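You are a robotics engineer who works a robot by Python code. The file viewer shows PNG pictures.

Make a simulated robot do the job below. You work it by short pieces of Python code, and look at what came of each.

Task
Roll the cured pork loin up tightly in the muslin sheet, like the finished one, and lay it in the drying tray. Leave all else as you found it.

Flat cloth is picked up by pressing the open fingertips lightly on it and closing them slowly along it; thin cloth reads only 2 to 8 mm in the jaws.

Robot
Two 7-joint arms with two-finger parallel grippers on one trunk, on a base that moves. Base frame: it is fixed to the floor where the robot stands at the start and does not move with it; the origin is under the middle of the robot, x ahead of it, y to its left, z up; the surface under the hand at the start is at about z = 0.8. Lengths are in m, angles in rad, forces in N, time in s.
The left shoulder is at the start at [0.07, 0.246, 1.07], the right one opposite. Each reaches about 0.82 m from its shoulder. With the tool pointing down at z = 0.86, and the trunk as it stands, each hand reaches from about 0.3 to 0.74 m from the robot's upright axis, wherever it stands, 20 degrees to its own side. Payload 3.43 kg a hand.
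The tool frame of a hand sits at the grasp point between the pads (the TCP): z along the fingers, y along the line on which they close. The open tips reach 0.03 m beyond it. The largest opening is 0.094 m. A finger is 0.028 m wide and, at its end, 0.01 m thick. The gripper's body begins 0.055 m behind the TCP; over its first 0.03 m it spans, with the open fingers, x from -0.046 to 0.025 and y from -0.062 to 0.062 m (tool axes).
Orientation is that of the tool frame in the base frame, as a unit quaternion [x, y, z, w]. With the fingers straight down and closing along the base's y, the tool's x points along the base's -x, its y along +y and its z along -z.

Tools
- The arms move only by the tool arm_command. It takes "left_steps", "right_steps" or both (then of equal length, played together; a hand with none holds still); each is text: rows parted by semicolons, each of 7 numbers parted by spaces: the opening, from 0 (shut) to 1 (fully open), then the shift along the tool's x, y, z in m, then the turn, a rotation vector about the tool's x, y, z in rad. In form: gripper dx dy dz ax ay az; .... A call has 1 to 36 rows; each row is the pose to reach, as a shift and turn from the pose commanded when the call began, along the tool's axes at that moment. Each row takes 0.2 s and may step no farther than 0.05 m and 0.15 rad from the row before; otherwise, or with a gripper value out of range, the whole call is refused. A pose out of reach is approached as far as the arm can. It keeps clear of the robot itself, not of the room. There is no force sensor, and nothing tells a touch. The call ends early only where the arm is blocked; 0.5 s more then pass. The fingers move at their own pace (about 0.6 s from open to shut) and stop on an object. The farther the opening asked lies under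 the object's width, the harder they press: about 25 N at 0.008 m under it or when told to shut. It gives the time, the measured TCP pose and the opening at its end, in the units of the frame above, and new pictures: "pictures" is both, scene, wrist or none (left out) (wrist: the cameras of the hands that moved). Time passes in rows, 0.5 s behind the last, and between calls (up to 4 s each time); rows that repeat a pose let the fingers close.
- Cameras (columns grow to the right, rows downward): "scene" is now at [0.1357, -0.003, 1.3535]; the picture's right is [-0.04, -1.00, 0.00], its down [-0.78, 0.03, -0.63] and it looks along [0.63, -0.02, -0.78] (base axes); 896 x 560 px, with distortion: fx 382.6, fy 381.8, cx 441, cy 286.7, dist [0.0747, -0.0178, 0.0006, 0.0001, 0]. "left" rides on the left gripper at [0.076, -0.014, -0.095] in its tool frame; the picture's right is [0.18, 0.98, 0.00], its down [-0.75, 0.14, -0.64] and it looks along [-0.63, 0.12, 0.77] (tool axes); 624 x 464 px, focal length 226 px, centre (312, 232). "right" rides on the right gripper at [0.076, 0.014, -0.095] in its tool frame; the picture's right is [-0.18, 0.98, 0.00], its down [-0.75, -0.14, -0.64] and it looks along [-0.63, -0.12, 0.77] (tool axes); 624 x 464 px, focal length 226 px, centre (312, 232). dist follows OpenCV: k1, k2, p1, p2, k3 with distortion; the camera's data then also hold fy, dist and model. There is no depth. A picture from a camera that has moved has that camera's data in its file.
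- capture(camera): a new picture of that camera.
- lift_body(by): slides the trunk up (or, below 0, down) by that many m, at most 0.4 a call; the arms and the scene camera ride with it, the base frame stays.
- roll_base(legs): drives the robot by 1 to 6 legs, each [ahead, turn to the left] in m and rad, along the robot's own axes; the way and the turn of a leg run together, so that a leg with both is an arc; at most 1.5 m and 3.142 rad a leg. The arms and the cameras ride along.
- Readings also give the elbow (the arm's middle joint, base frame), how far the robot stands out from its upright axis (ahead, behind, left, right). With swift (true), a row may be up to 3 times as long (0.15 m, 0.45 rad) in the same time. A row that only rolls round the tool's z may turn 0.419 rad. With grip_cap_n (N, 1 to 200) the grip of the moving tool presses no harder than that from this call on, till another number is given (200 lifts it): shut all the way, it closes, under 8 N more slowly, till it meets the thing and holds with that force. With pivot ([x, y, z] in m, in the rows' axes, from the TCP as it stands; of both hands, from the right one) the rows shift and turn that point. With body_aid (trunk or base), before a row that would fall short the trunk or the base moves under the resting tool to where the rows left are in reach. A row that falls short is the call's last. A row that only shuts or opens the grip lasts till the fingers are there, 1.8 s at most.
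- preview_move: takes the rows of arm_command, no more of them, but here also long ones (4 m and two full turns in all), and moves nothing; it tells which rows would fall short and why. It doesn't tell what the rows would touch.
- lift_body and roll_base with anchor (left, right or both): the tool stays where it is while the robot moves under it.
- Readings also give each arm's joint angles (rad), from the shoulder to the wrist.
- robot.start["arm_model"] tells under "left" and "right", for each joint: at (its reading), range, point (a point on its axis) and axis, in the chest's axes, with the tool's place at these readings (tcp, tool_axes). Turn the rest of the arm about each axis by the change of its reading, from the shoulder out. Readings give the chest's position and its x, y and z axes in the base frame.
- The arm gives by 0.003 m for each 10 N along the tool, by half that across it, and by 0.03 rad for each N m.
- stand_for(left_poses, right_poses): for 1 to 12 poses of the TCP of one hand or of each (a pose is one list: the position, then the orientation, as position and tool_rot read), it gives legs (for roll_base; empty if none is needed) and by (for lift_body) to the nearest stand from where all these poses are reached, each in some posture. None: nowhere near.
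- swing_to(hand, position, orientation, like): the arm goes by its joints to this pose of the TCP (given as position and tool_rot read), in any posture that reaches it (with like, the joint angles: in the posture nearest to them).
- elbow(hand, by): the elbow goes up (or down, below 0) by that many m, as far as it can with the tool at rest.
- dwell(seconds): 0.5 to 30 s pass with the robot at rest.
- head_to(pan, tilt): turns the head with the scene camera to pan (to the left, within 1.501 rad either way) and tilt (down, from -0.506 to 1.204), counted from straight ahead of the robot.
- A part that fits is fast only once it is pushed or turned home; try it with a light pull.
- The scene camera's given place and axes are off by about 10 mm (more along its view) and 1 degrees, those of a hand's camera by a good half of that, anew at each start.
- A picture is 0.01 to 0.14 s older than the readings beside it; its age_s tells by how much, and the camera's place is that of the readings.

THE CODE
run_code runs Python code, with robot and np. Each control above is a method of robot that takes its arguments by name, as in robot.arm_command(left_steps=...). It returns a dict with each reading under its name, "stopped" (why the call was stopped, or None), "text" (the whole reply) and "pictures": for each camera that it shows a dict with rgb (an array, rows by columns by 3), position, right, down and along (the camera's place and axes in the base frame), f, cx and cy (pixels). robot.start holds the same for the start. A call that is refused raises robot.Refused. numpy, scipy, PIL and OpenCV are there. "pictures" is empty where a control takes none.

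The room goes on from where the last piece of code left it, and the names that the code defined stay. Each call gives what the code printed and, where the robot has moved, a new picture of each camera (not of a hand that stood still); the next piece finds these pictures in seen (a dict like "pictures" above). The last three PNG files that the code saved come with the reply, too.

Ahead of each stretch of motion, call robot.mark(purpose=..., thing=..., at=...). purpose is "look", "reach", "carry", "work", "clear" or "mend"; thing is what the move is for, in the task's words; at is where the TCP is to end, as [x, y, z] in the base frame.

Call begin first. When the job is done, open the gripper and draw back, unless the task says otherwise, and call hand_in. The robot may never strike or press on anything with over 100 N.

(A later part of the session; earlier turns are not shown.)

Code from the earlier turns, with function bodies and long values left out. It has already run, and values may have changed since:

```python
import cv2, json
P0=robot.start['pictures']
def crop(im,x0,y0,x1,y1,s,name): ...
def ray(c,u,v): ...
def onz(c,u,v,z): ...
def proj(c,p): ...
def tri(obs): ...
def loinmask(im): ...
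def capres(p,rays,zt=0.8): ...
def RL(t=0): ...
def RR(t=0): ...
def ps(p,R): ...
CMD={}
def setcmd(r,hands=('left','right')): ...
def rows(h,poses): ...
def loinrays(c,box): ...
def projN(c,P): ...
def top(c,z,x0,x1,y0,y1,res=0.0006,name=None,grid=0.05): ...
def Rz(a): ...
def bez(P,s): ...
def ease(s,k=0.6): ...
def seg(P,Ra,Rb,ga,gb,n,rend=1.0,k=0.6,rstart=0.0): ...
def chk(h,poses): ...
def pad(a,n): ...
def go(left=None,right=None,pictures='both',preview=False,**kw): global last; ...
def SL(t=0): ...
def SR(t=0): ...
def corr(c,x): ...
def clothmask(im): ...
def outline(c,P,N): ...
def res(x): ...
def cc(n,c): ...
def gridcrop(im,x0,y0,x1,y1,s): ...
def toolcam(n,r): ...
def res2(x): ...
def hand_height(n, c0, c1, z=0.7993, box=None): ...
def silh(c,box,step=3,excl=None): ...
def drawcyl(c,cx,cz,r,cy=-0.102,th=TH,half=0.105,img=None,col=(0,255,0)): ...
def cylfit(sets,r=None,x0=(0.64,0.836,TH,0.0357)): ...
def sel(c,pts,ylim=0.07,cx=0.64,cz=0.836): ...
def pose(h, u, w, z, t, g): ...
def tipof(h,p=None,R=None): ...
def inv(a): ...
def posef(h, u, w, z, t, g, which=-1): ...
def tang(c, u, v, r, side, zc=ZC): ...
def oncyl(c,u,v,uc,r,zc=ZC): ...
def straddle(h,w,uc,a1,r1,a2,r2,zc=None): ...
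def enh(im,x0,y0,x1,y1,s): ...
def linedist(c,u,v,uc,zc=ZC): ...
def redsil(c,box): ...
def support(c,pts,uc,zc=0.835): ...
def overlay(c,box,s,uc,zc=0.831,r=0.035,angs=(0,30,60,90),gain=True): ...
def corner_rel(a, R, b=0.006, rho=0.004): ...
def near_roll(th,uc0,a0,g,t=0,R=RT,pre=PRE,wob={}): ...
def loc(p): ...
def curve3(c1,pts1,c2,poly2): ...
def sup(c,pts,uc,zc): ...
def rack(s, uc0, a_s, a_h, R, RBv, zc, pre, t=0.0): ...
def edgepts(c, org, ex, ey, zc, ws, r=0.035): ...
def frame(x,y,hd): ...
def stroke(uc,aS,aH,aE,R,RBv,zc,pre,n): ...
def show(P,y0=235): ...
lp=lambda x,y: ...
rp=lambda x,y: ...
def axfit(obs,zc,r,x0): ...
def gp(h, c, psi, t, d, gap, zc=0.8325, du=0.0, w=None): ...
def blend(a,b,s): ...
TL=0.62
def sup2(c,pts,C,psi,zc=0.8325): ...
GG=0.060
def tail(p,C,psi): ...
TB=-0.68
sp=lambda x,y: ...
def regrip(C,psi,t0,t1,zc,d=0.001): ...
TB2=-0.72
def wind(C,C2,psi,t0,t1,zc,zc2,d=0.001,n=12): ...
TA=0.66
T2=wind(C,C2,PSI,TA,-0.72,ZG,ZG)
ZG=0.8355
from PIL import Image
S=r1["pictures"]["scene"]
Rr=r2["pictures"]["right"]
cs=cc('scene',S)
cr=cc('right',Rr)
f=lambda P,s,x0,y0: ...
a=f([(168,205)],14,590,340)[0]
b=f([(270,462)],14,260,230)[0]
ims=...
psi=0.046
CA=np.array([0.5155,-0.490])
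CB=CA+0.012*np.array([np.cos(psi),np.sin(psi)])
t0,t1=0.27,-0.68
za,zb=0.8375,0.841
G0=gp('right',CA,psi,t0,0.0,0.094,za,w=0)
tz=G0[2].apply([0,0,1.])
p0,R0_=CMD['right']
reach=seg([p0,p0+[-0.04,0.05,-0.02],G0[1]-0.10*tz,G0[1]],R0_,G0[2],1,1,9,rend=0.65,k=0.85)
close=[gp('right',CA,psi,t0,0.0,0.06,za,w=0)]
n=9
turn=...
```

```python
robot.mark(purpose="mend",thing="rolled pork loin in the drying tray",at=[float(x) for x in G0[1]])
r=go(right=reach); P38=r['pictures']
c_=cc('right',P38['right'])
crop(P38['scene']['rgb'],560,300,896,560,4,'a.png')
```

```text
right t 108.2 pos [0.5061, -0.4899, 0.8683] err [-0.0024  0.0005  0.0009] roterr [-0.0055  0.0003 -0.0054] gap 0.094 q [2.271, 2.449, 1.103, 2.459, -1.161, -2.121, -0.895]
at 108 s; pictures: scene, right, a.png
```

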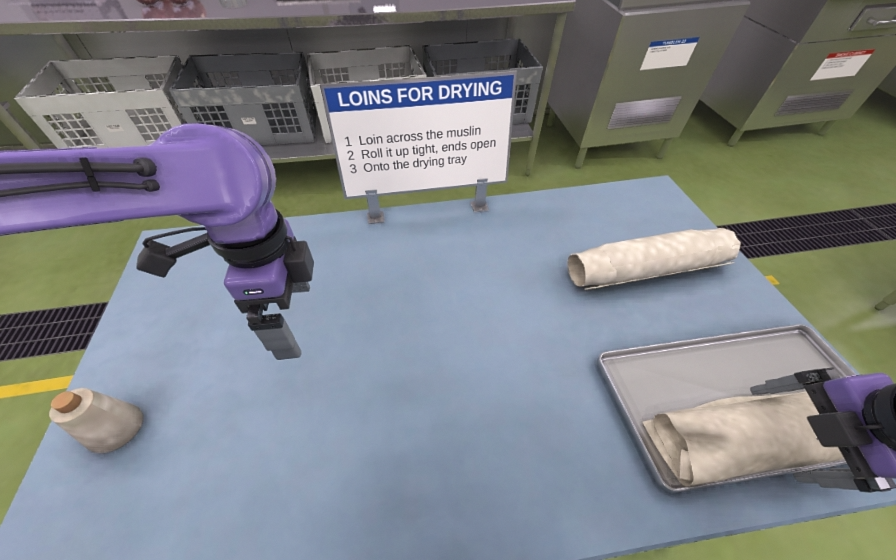

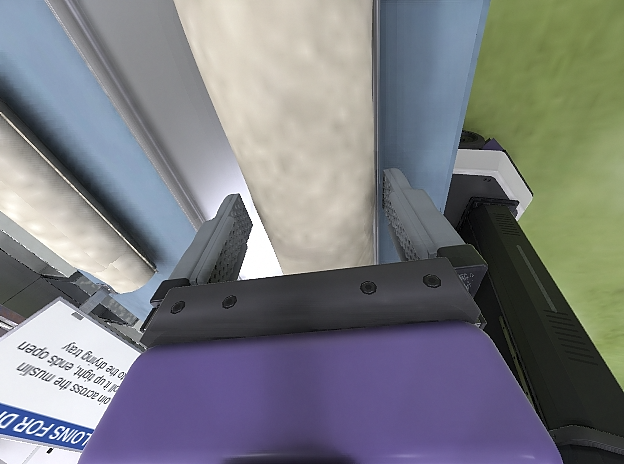

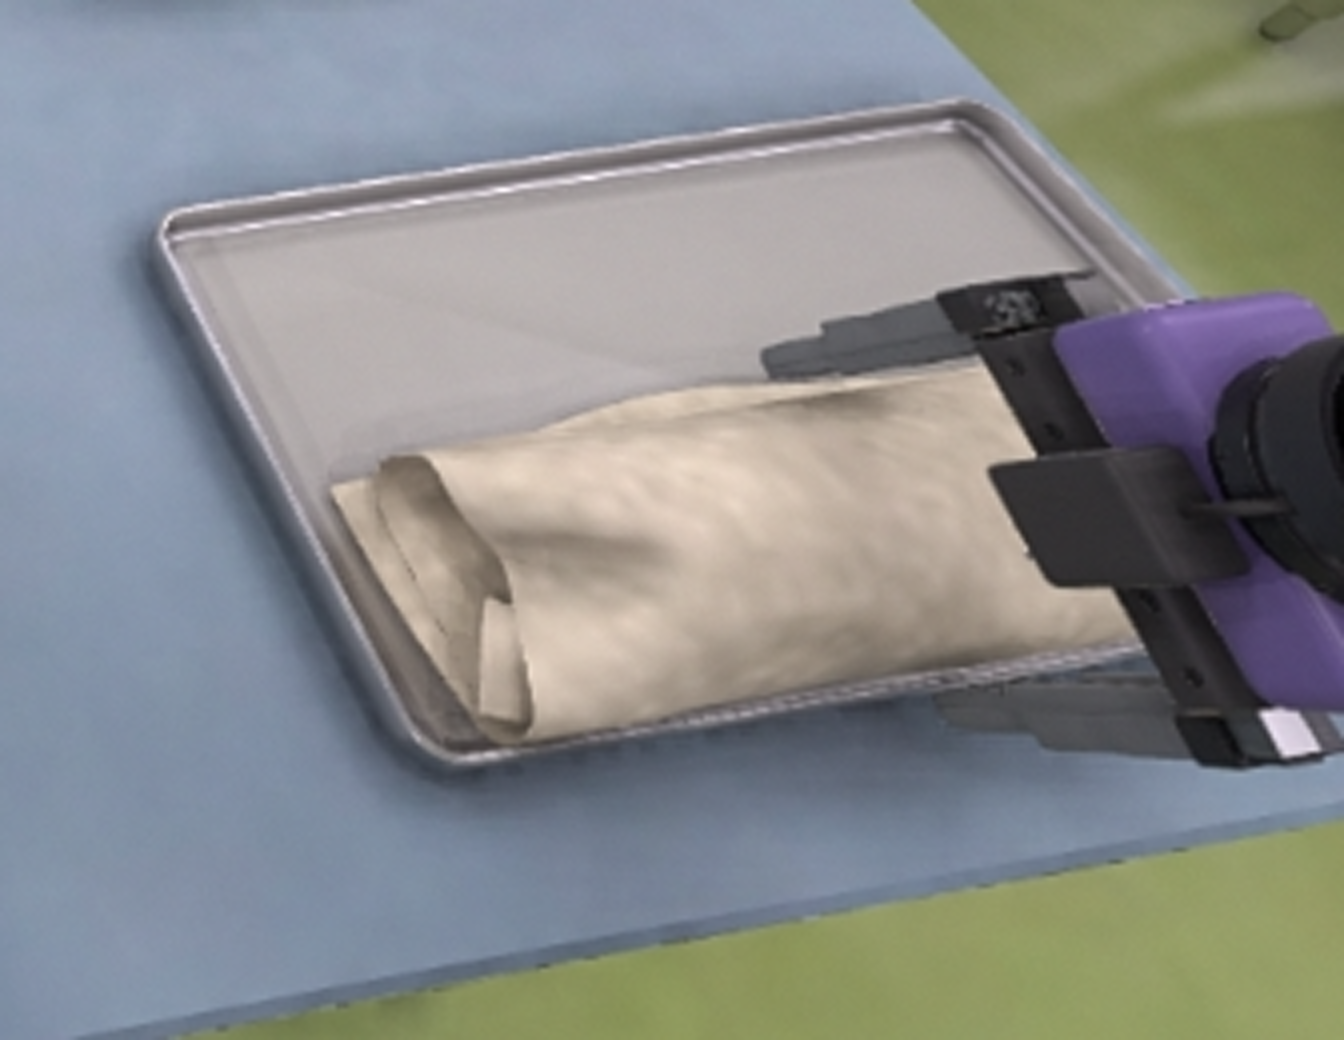

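```python
crop(P38['right']['rgb'],160,0,440,290,4,'a.png')
cs8=cc('scene',P38['scene'])
# rim line: scene ray on rim highlight, for several heights; project into wrist picture
for z in (0.812,0.816,0.82,0.824):
    q=onz(cs8,*f([(900,684)],4,560,300)[0],z); print(z,np.round(q,4),[np.round(x,1) for x in projN(c_,q[None,None])])
print(sup2(c_,[(175,2),(203,75),(230,145),(250,195),(281,270)],CA,psi,0.8375))
print(sup2(c_,[(372,2),(373,75),(374,145),(375,195),(374,255)],CA,psi,0.8375))
print(sup2(cs8,f([(620,425),(750,402),(870,388)],4,560,300),CA,psi,0.8375))
```

```text
0.812 [ 0.4716 -0.4818  0.812 ] [array([[376.2]], dtype=float32), array([[190.6]], dtype=float32)]
0.816 [ 0.471  -0.4785  0.816 ] [array([[376.6]], dtype=float32), array([[197.4]], dtype=float32)]
0.82 [ 0.4703 -0.4752  0.82  ] [array([[376.9]], dtype=float32), array([[204.3]], dtype=float32)]
0.824 [ 0.4697 -0.4718  0.824 ] [array([[377.3]], dtype=float32), array([[211.3]], dtype=float32)]
['52:34.5@-0.10', '52:35.1@-0.08', '51:35.7@-0.05', '51:35.9@-0.02', '51:35.6@0.05']
['-94:44.0@-0.09', '-94:44.0@-0.06', '-94:44.0@-0.03', '-94:44.3@0.00', '-94:43.0@0.06']
['74:38.6@0.07', '73:39.6@0.02', '74:38.3@-0.02']
at 108 s; pictures: a.png
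```

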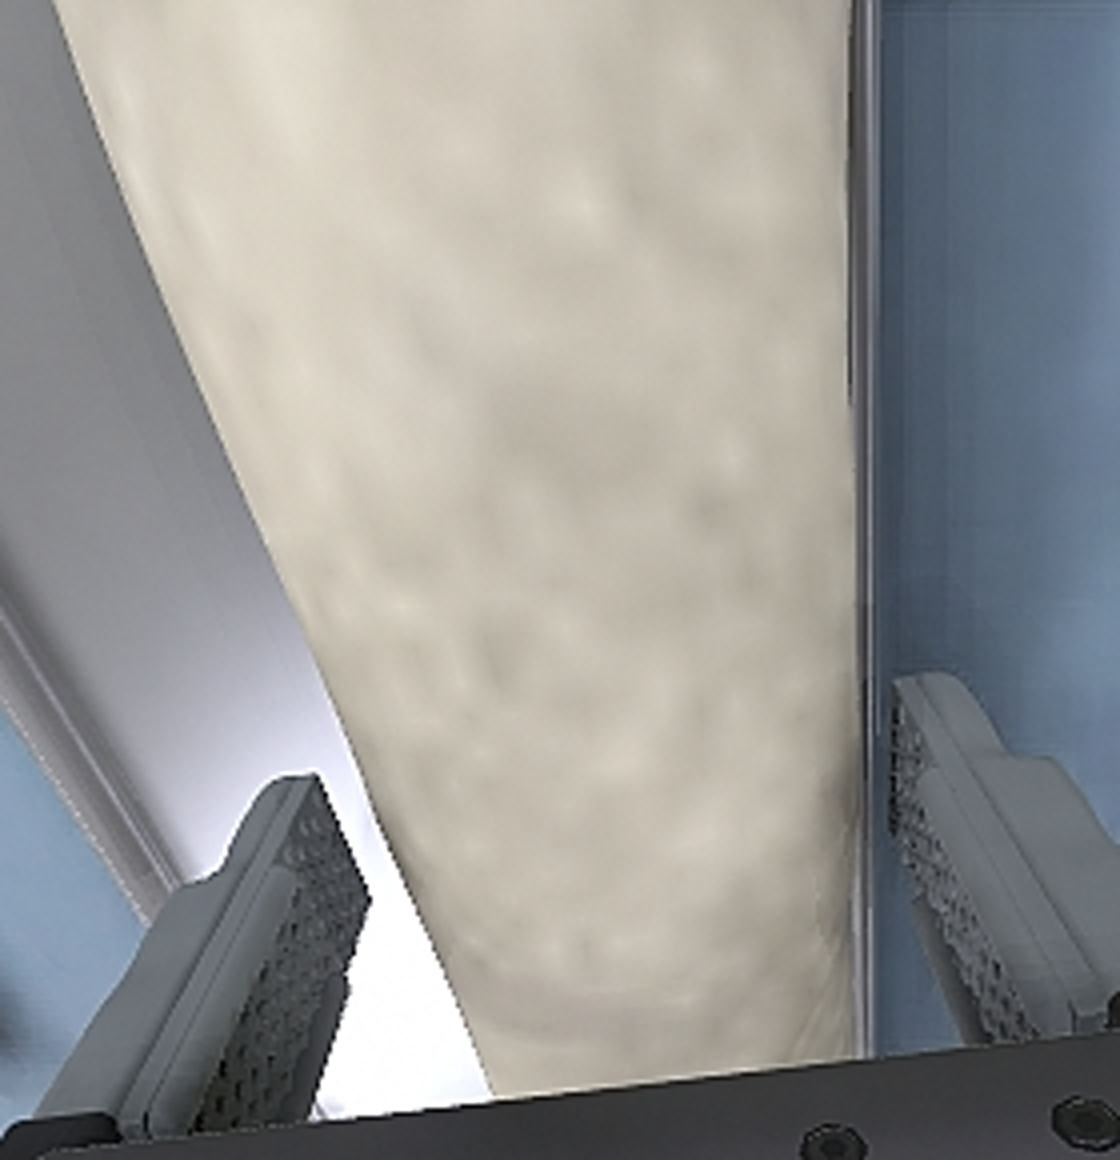

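```python
za,zb=0.836,0.8395; CA=np.array([0.5155,-0.490]); CB=CA+0.011*np.array([np.cos(psi),np.sin(psi)])
close=[gp('right',CA,psi,t0,0.0,0.080,za,w=0),gp('right',CA,psi,t0,0.0,0.06,za,w=0)]
turn=[gp('right',CA+(CB-CA)*min(1,1.6*i/n),psi,t0+(t1-t0)*ease(i/n,0.45),0.0,0.06,za+(zb-za)*i/n,w=0) for i in range(1,n+1)]
robot.mark(purpose="mend",thing="rolled pork loin in the drying tray",at=[float(x) for x in turn[-1][1]])
r=go(right=close+turn); P39=r['pictures']
crop(P39['scene']['rgb'],560,300,896,560,4,'a.png')
```

```text
right t 111.0 pos [0.5464, -0.4865, 0.866] err [0.0001 0.0021 0.0022] roterr [-0.004  -0.0039 -0.0025] gap 0.0753 q [1.84, 1.473, 1.133, 1.873, -0.143, -2.829, -0.005]
at 111 s; pictures: scene, right, a.png
```

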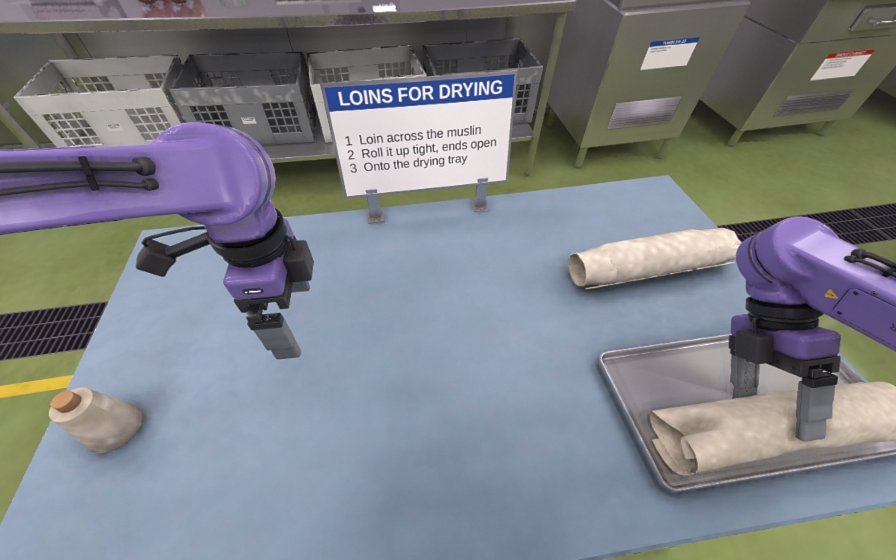

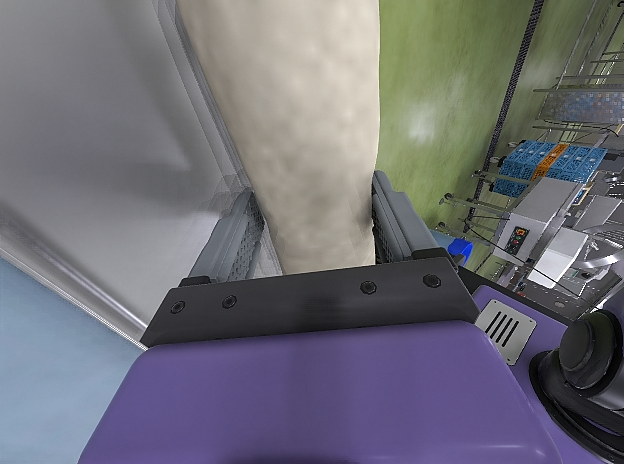

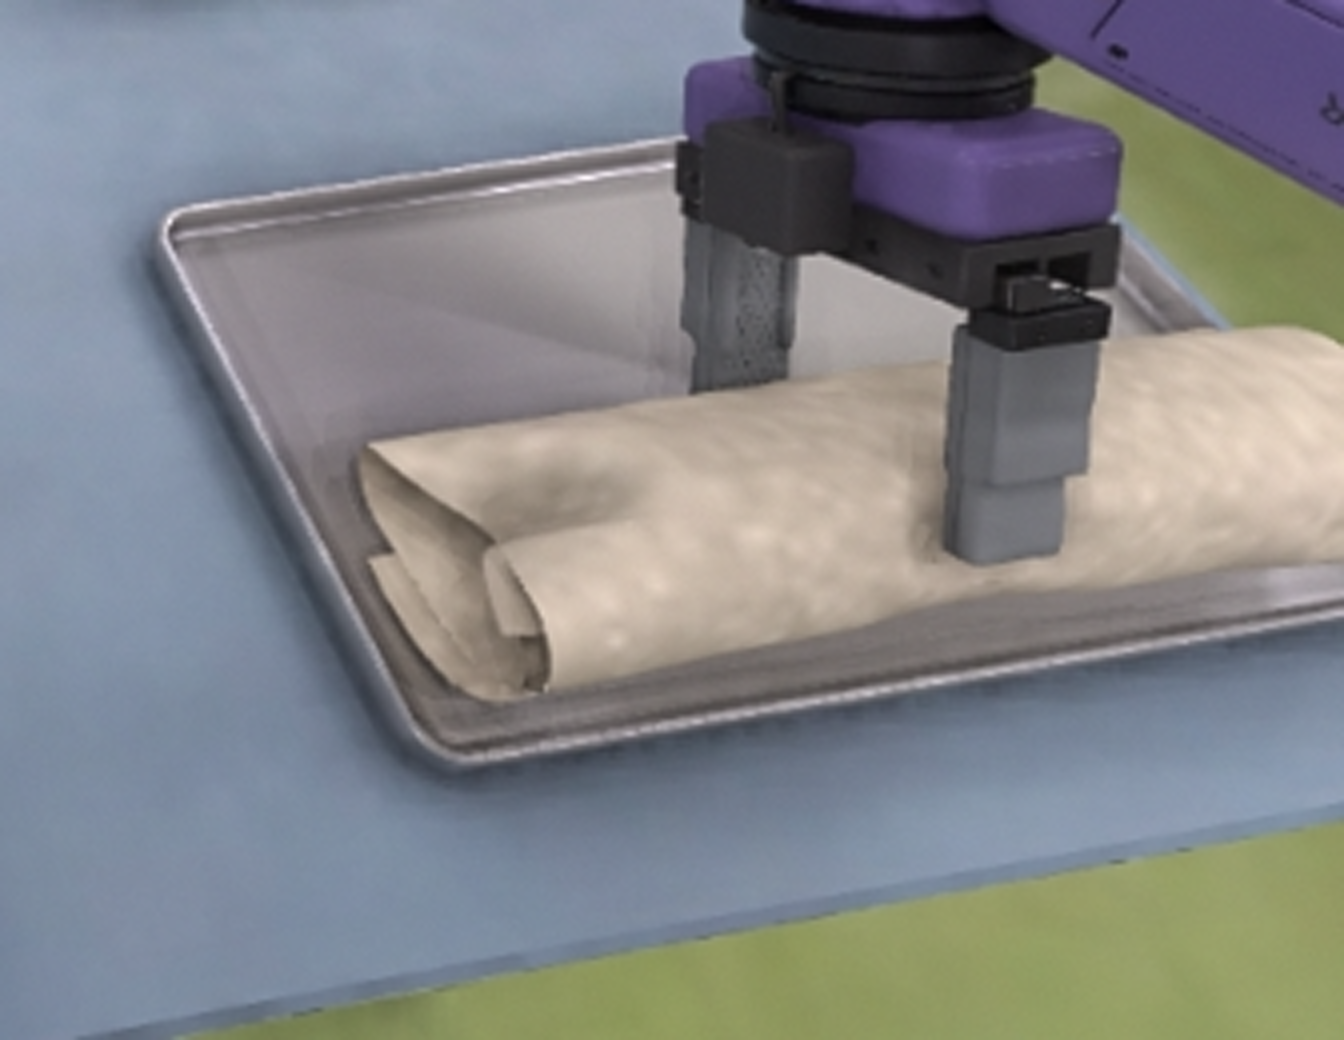

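```python
rel=[gp('right',CB,psi,t1,0.0,0.074,zb,w=0),gp('right',CB,psi,t1,0.0,0.079,zb,w=0),gp('right',CB,psi,t1,0.001,0.084,zb,w=0),gp('right',CB,psi,t1,0.005,0.089,zb,w=0),gp('right',CB,psi,t1,0.014,0.094,zb,w=0)]
pa,Ra=rel[-1][1],rel[-1][2]; tz=Ra.apply([0,0,1.])
pe=np.array([0.615,-0.535,1.01]); Re=Rz(psi)*RR(-0.25)
out=seg([pa,pa-0.07*tz,pe+[0,0.01,-0.05],pe],Ra,Re,1,1,7,rstart=0.25,k=0.6)
for g,p,R in rel+out: print(round(g,2),np.round(p,4))
print(chk('right',rel+out))
pv=robot.preview_move(right_steps=rows('right',rel+out))['text']; print(pv)
if 'every row is in reach' in pv and chk('right',rel+out)[1]<0.05 and chk('right',rel+out)[2]<0.15:
    robot.mark(purpose="clear",thing="rolled pork loin in the drying tray",at=[float(x) for x in pe])
    r=go(right=rel+out); P40=r['pictures']
    crop(P40['scene']['rgb'],560,300,896,560,4,'a.png')
    top(cc('right',P40['right']),0.804,0.44,0.90,-0.72,-0.28,0.0005,"c.png")
```

```text
0.79 [ 0.5463 -0.4886  0.8638]
0.84 [ 0.5463 -0.4886  0.8638]
0.89 [ 0.547  -0.4886  0.8646]
0.95 [ 0.5495 -0.4885  0.8677]
1.0 [ 0.5551 -0.4882  0.8747]
1.0 [ 0.5664 -0.4886  0.8889]
1.0 [ 0.5815 -0.4926  0.9095]
1.0 [ 0.5957 -0.5014  0.9324]
1.0 [ 0.6063 -0.5131  0.9555]
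1.0 [ 0.6123 -0.5242  0.9776]
1.0 [ 0.6146 -0.5316  0.9969]
1.0 [ 0.615 -0.535  1.01 ]
(12, np.float64(0.0284), 0.09)
every row is in reach
right t 114.0 pos [0.6118, -0.5328, 1.0099] err [-0.0032  0.0022 -0.0001] roterr [-0.0033 -0.0005 -0.0042] gap 0.094 q [2.752, 1.412, 0.637, 1.709, -0.148, -2.768, -0.237]
at 114 s; pictures: scene, right, a.png, c.png
```

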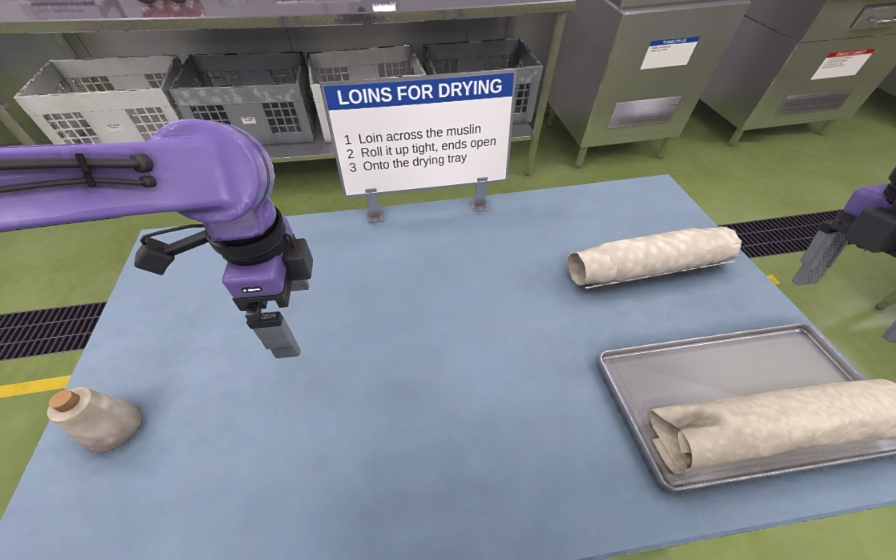

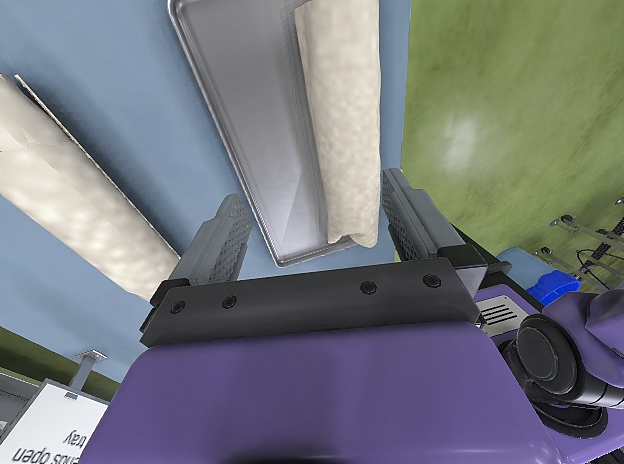

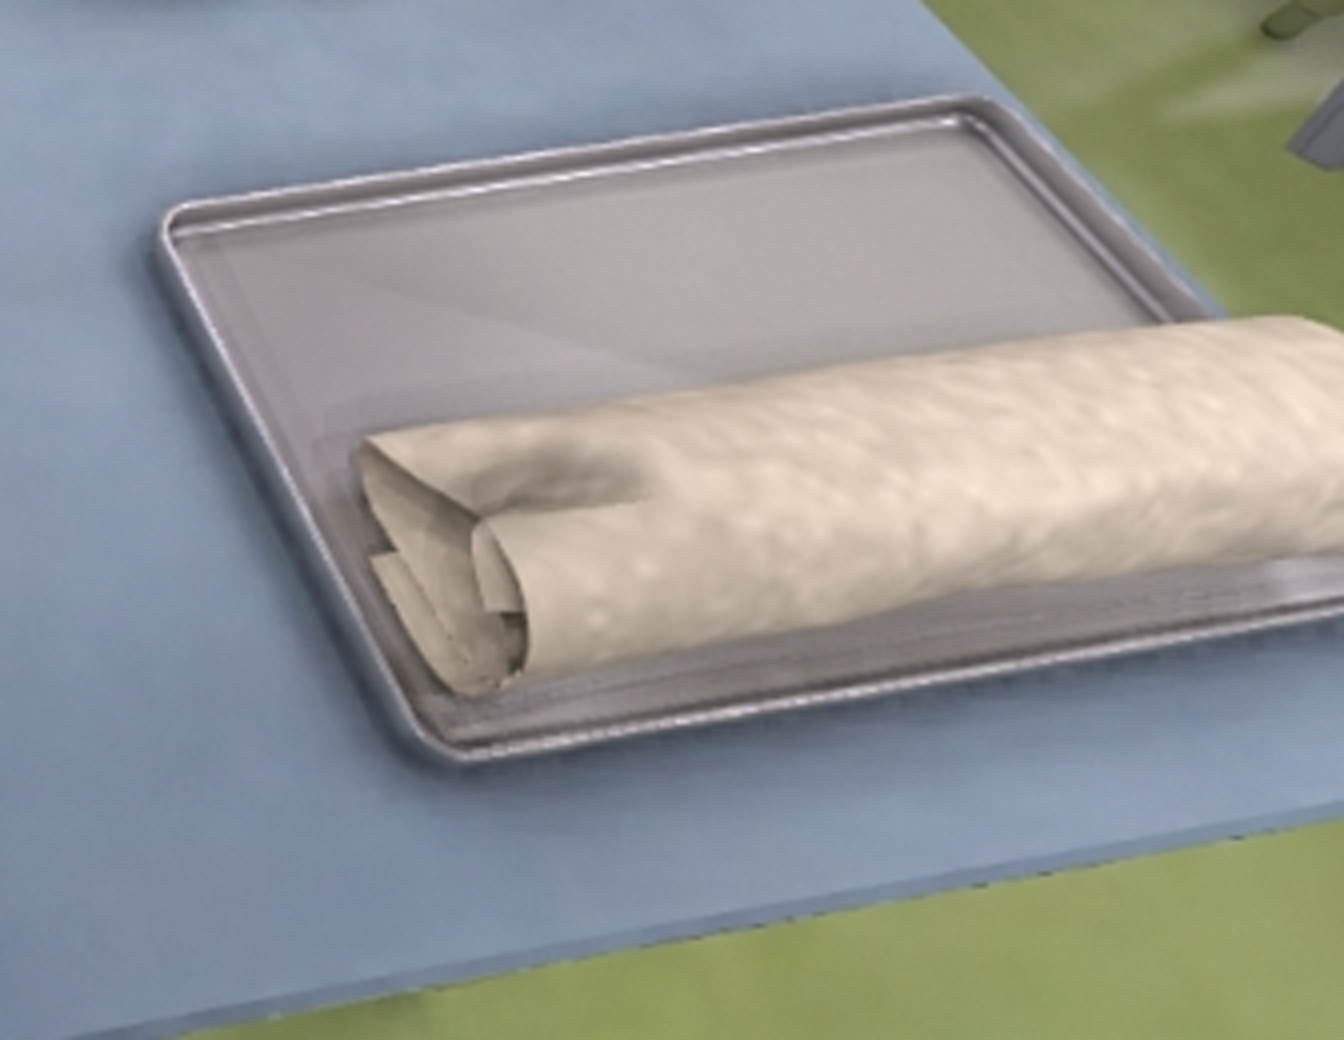

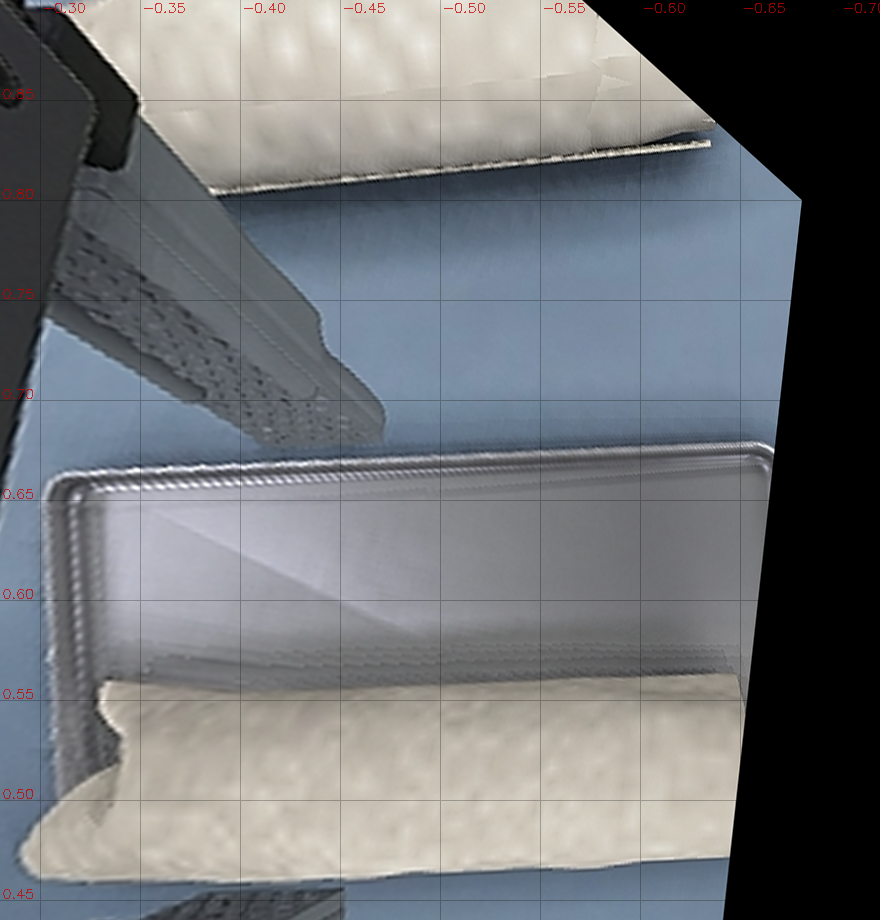

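```python
robot.dwell(seconds=3)
A=robot.capture(camera="scene")["pictures"]["scene"]; Bq=robot.capture(camera="right")["pictures"]["right"]
g=lambda im:cv2.GaussianBlur(cv2.cvtColor(np.ascontiguousarray(im),cv2.COLOR_RGB2GRAY).astype(np.float32),(0,0),1.2)
for nm,a,b,sl in (('scene',A['rgb'],P40['scene']['rgb'],np.s_[360:500,630:896]),('right',Bq['rgb'],P40['right']['rgb'],np.s_[0:260,280:390])):
    d=np.abs(g(a)[sl]-g(b)[sl]); print(nm,'diff mean/max',d.mean().round(2),d.max().round(1),cv2.phaseCorrelate(g(a)[sl],g(b)[sl])[0])
crop(Bq['rgb'],230,0,420,280,5,'b.png')
c_=cc('right',Bq); s_=cc('scene',A); s0=cc('scene',P0['scene'])
Cn=(0.529,-0.49)
print(sup2(c_,[(302,60),(310,110),(319,160),(326,210)],Cn,psi,0.838)); print(sup2(c_,[(381,60),(381,110),(380,160),(379,210)],Cn,psi,0.838))
a=top(s0,0.80,0.40,1.10,-0.72,0.45,0.0012); b=top(s_,0.80,0.40,1.10,-0.72,0.45,0.0012)
Image.fromarray(np.vstack([a,b])).save('c.png')
crop(A['rgb'],540,200,896,520,4,'a.png')
```

```text
scene diff mean/max 1.09 18.7 (-0.04639365334188028, -0.11368559162062297)
right diff mean/max 9.85 41.5 (-0.28980817331652986, 0.0735572472310082)
['101:33.0@-0.12', '101:33.7@-0.07', '101:33.4@-0.01', '100:35.9@0.07']
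['-63:44.8@-0.10', '-63:45.0@-0.06', '-63:44.1@-0.00', '-63:42.9@0.08']
at 117 s; pictures: scene, b.png, c.png, a.png
```

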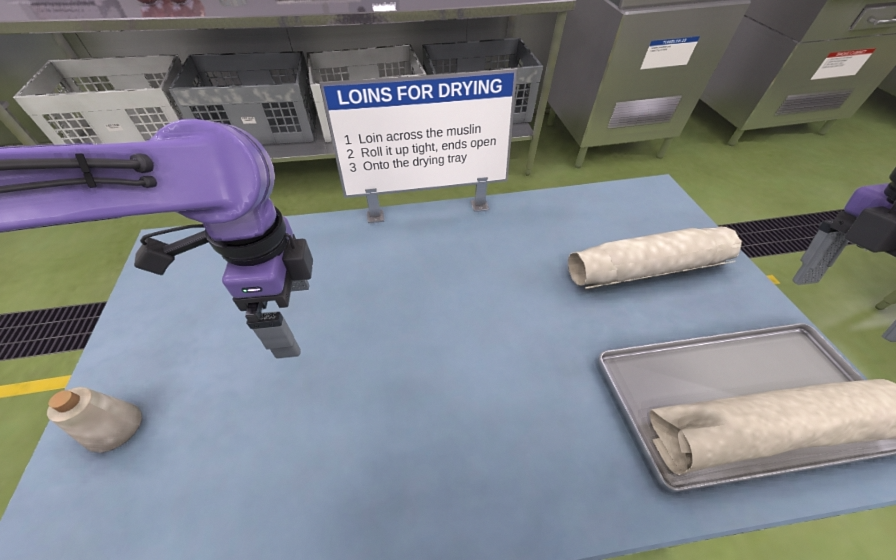

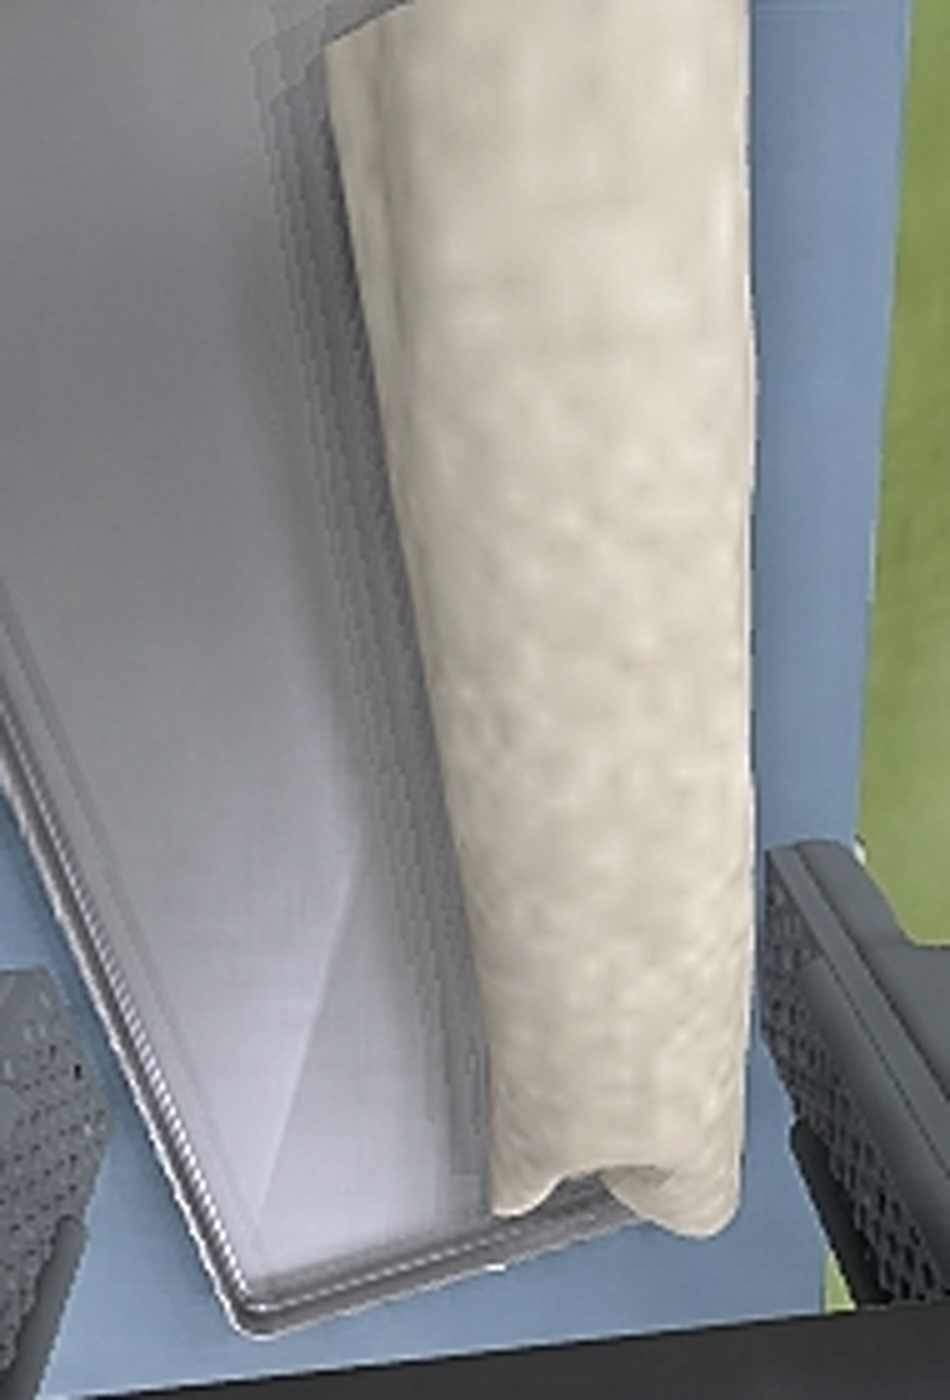

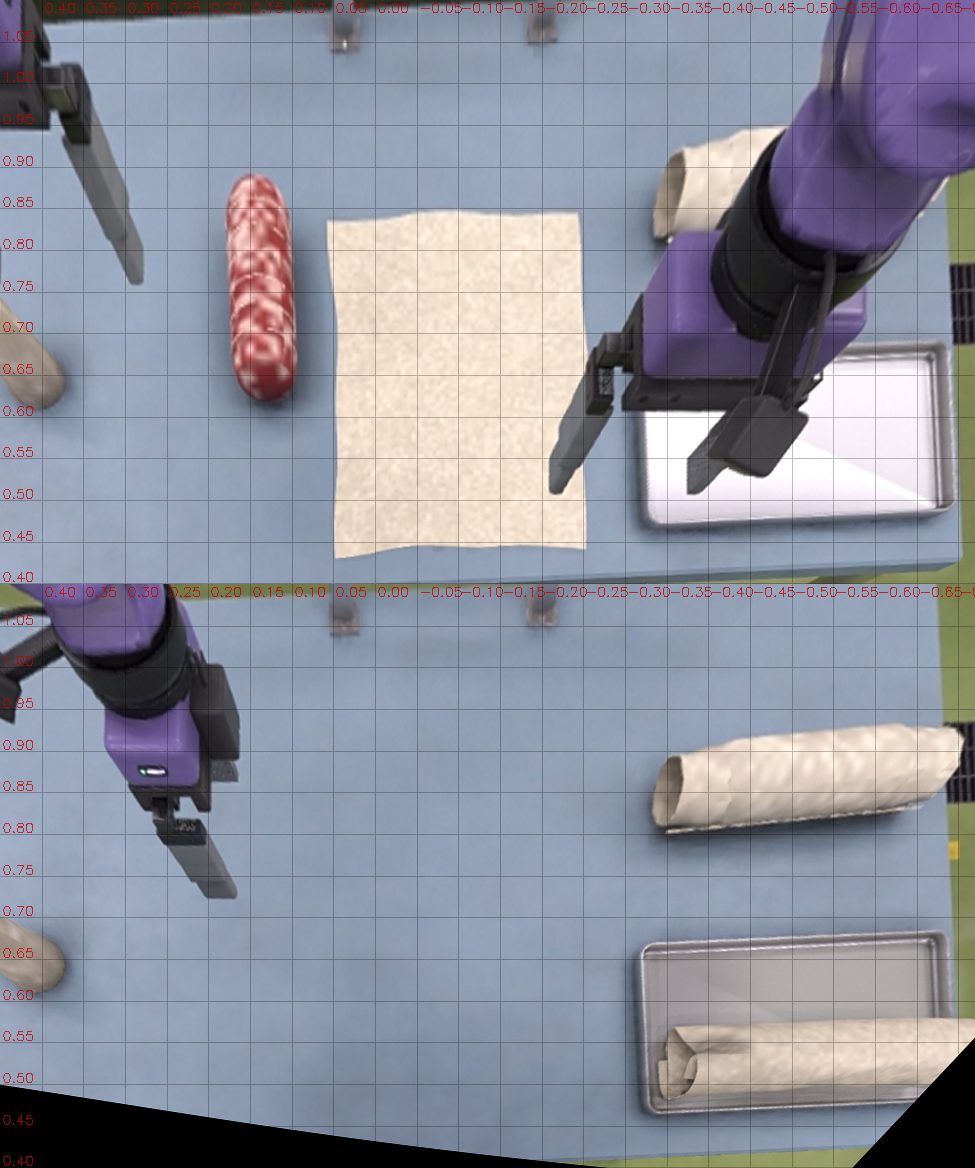

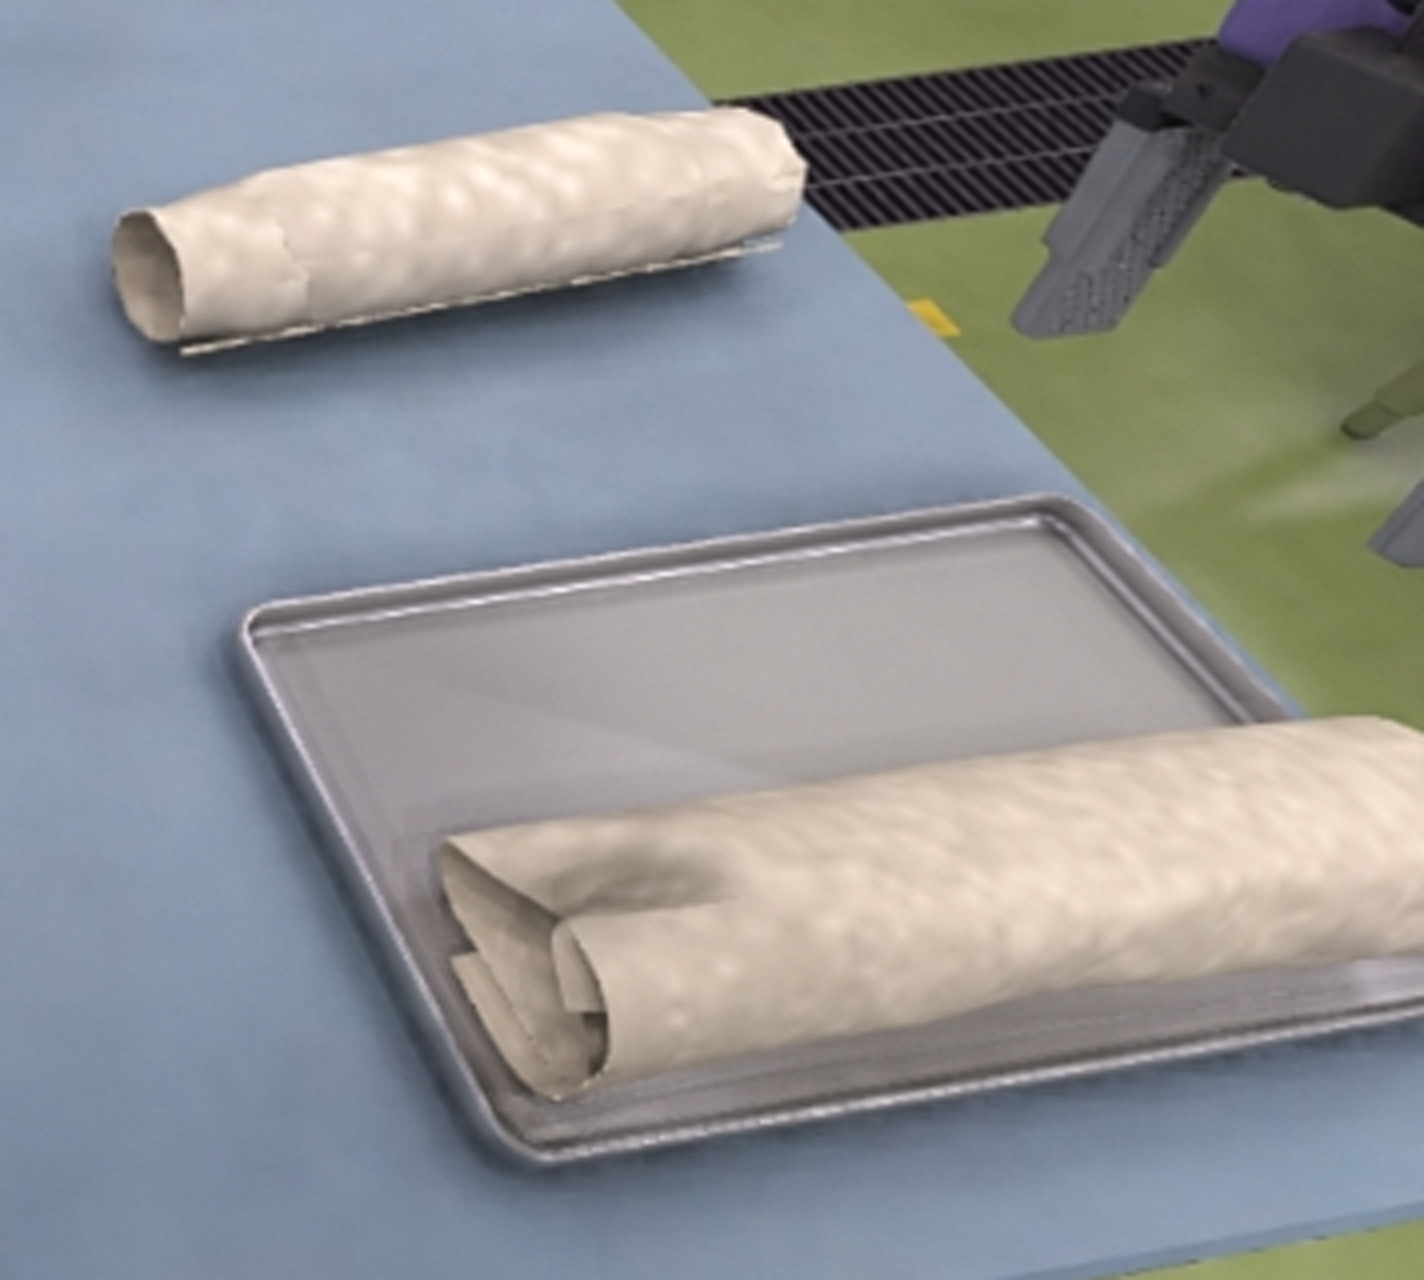

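Request:
hand_in()

```text
Handed in.
```

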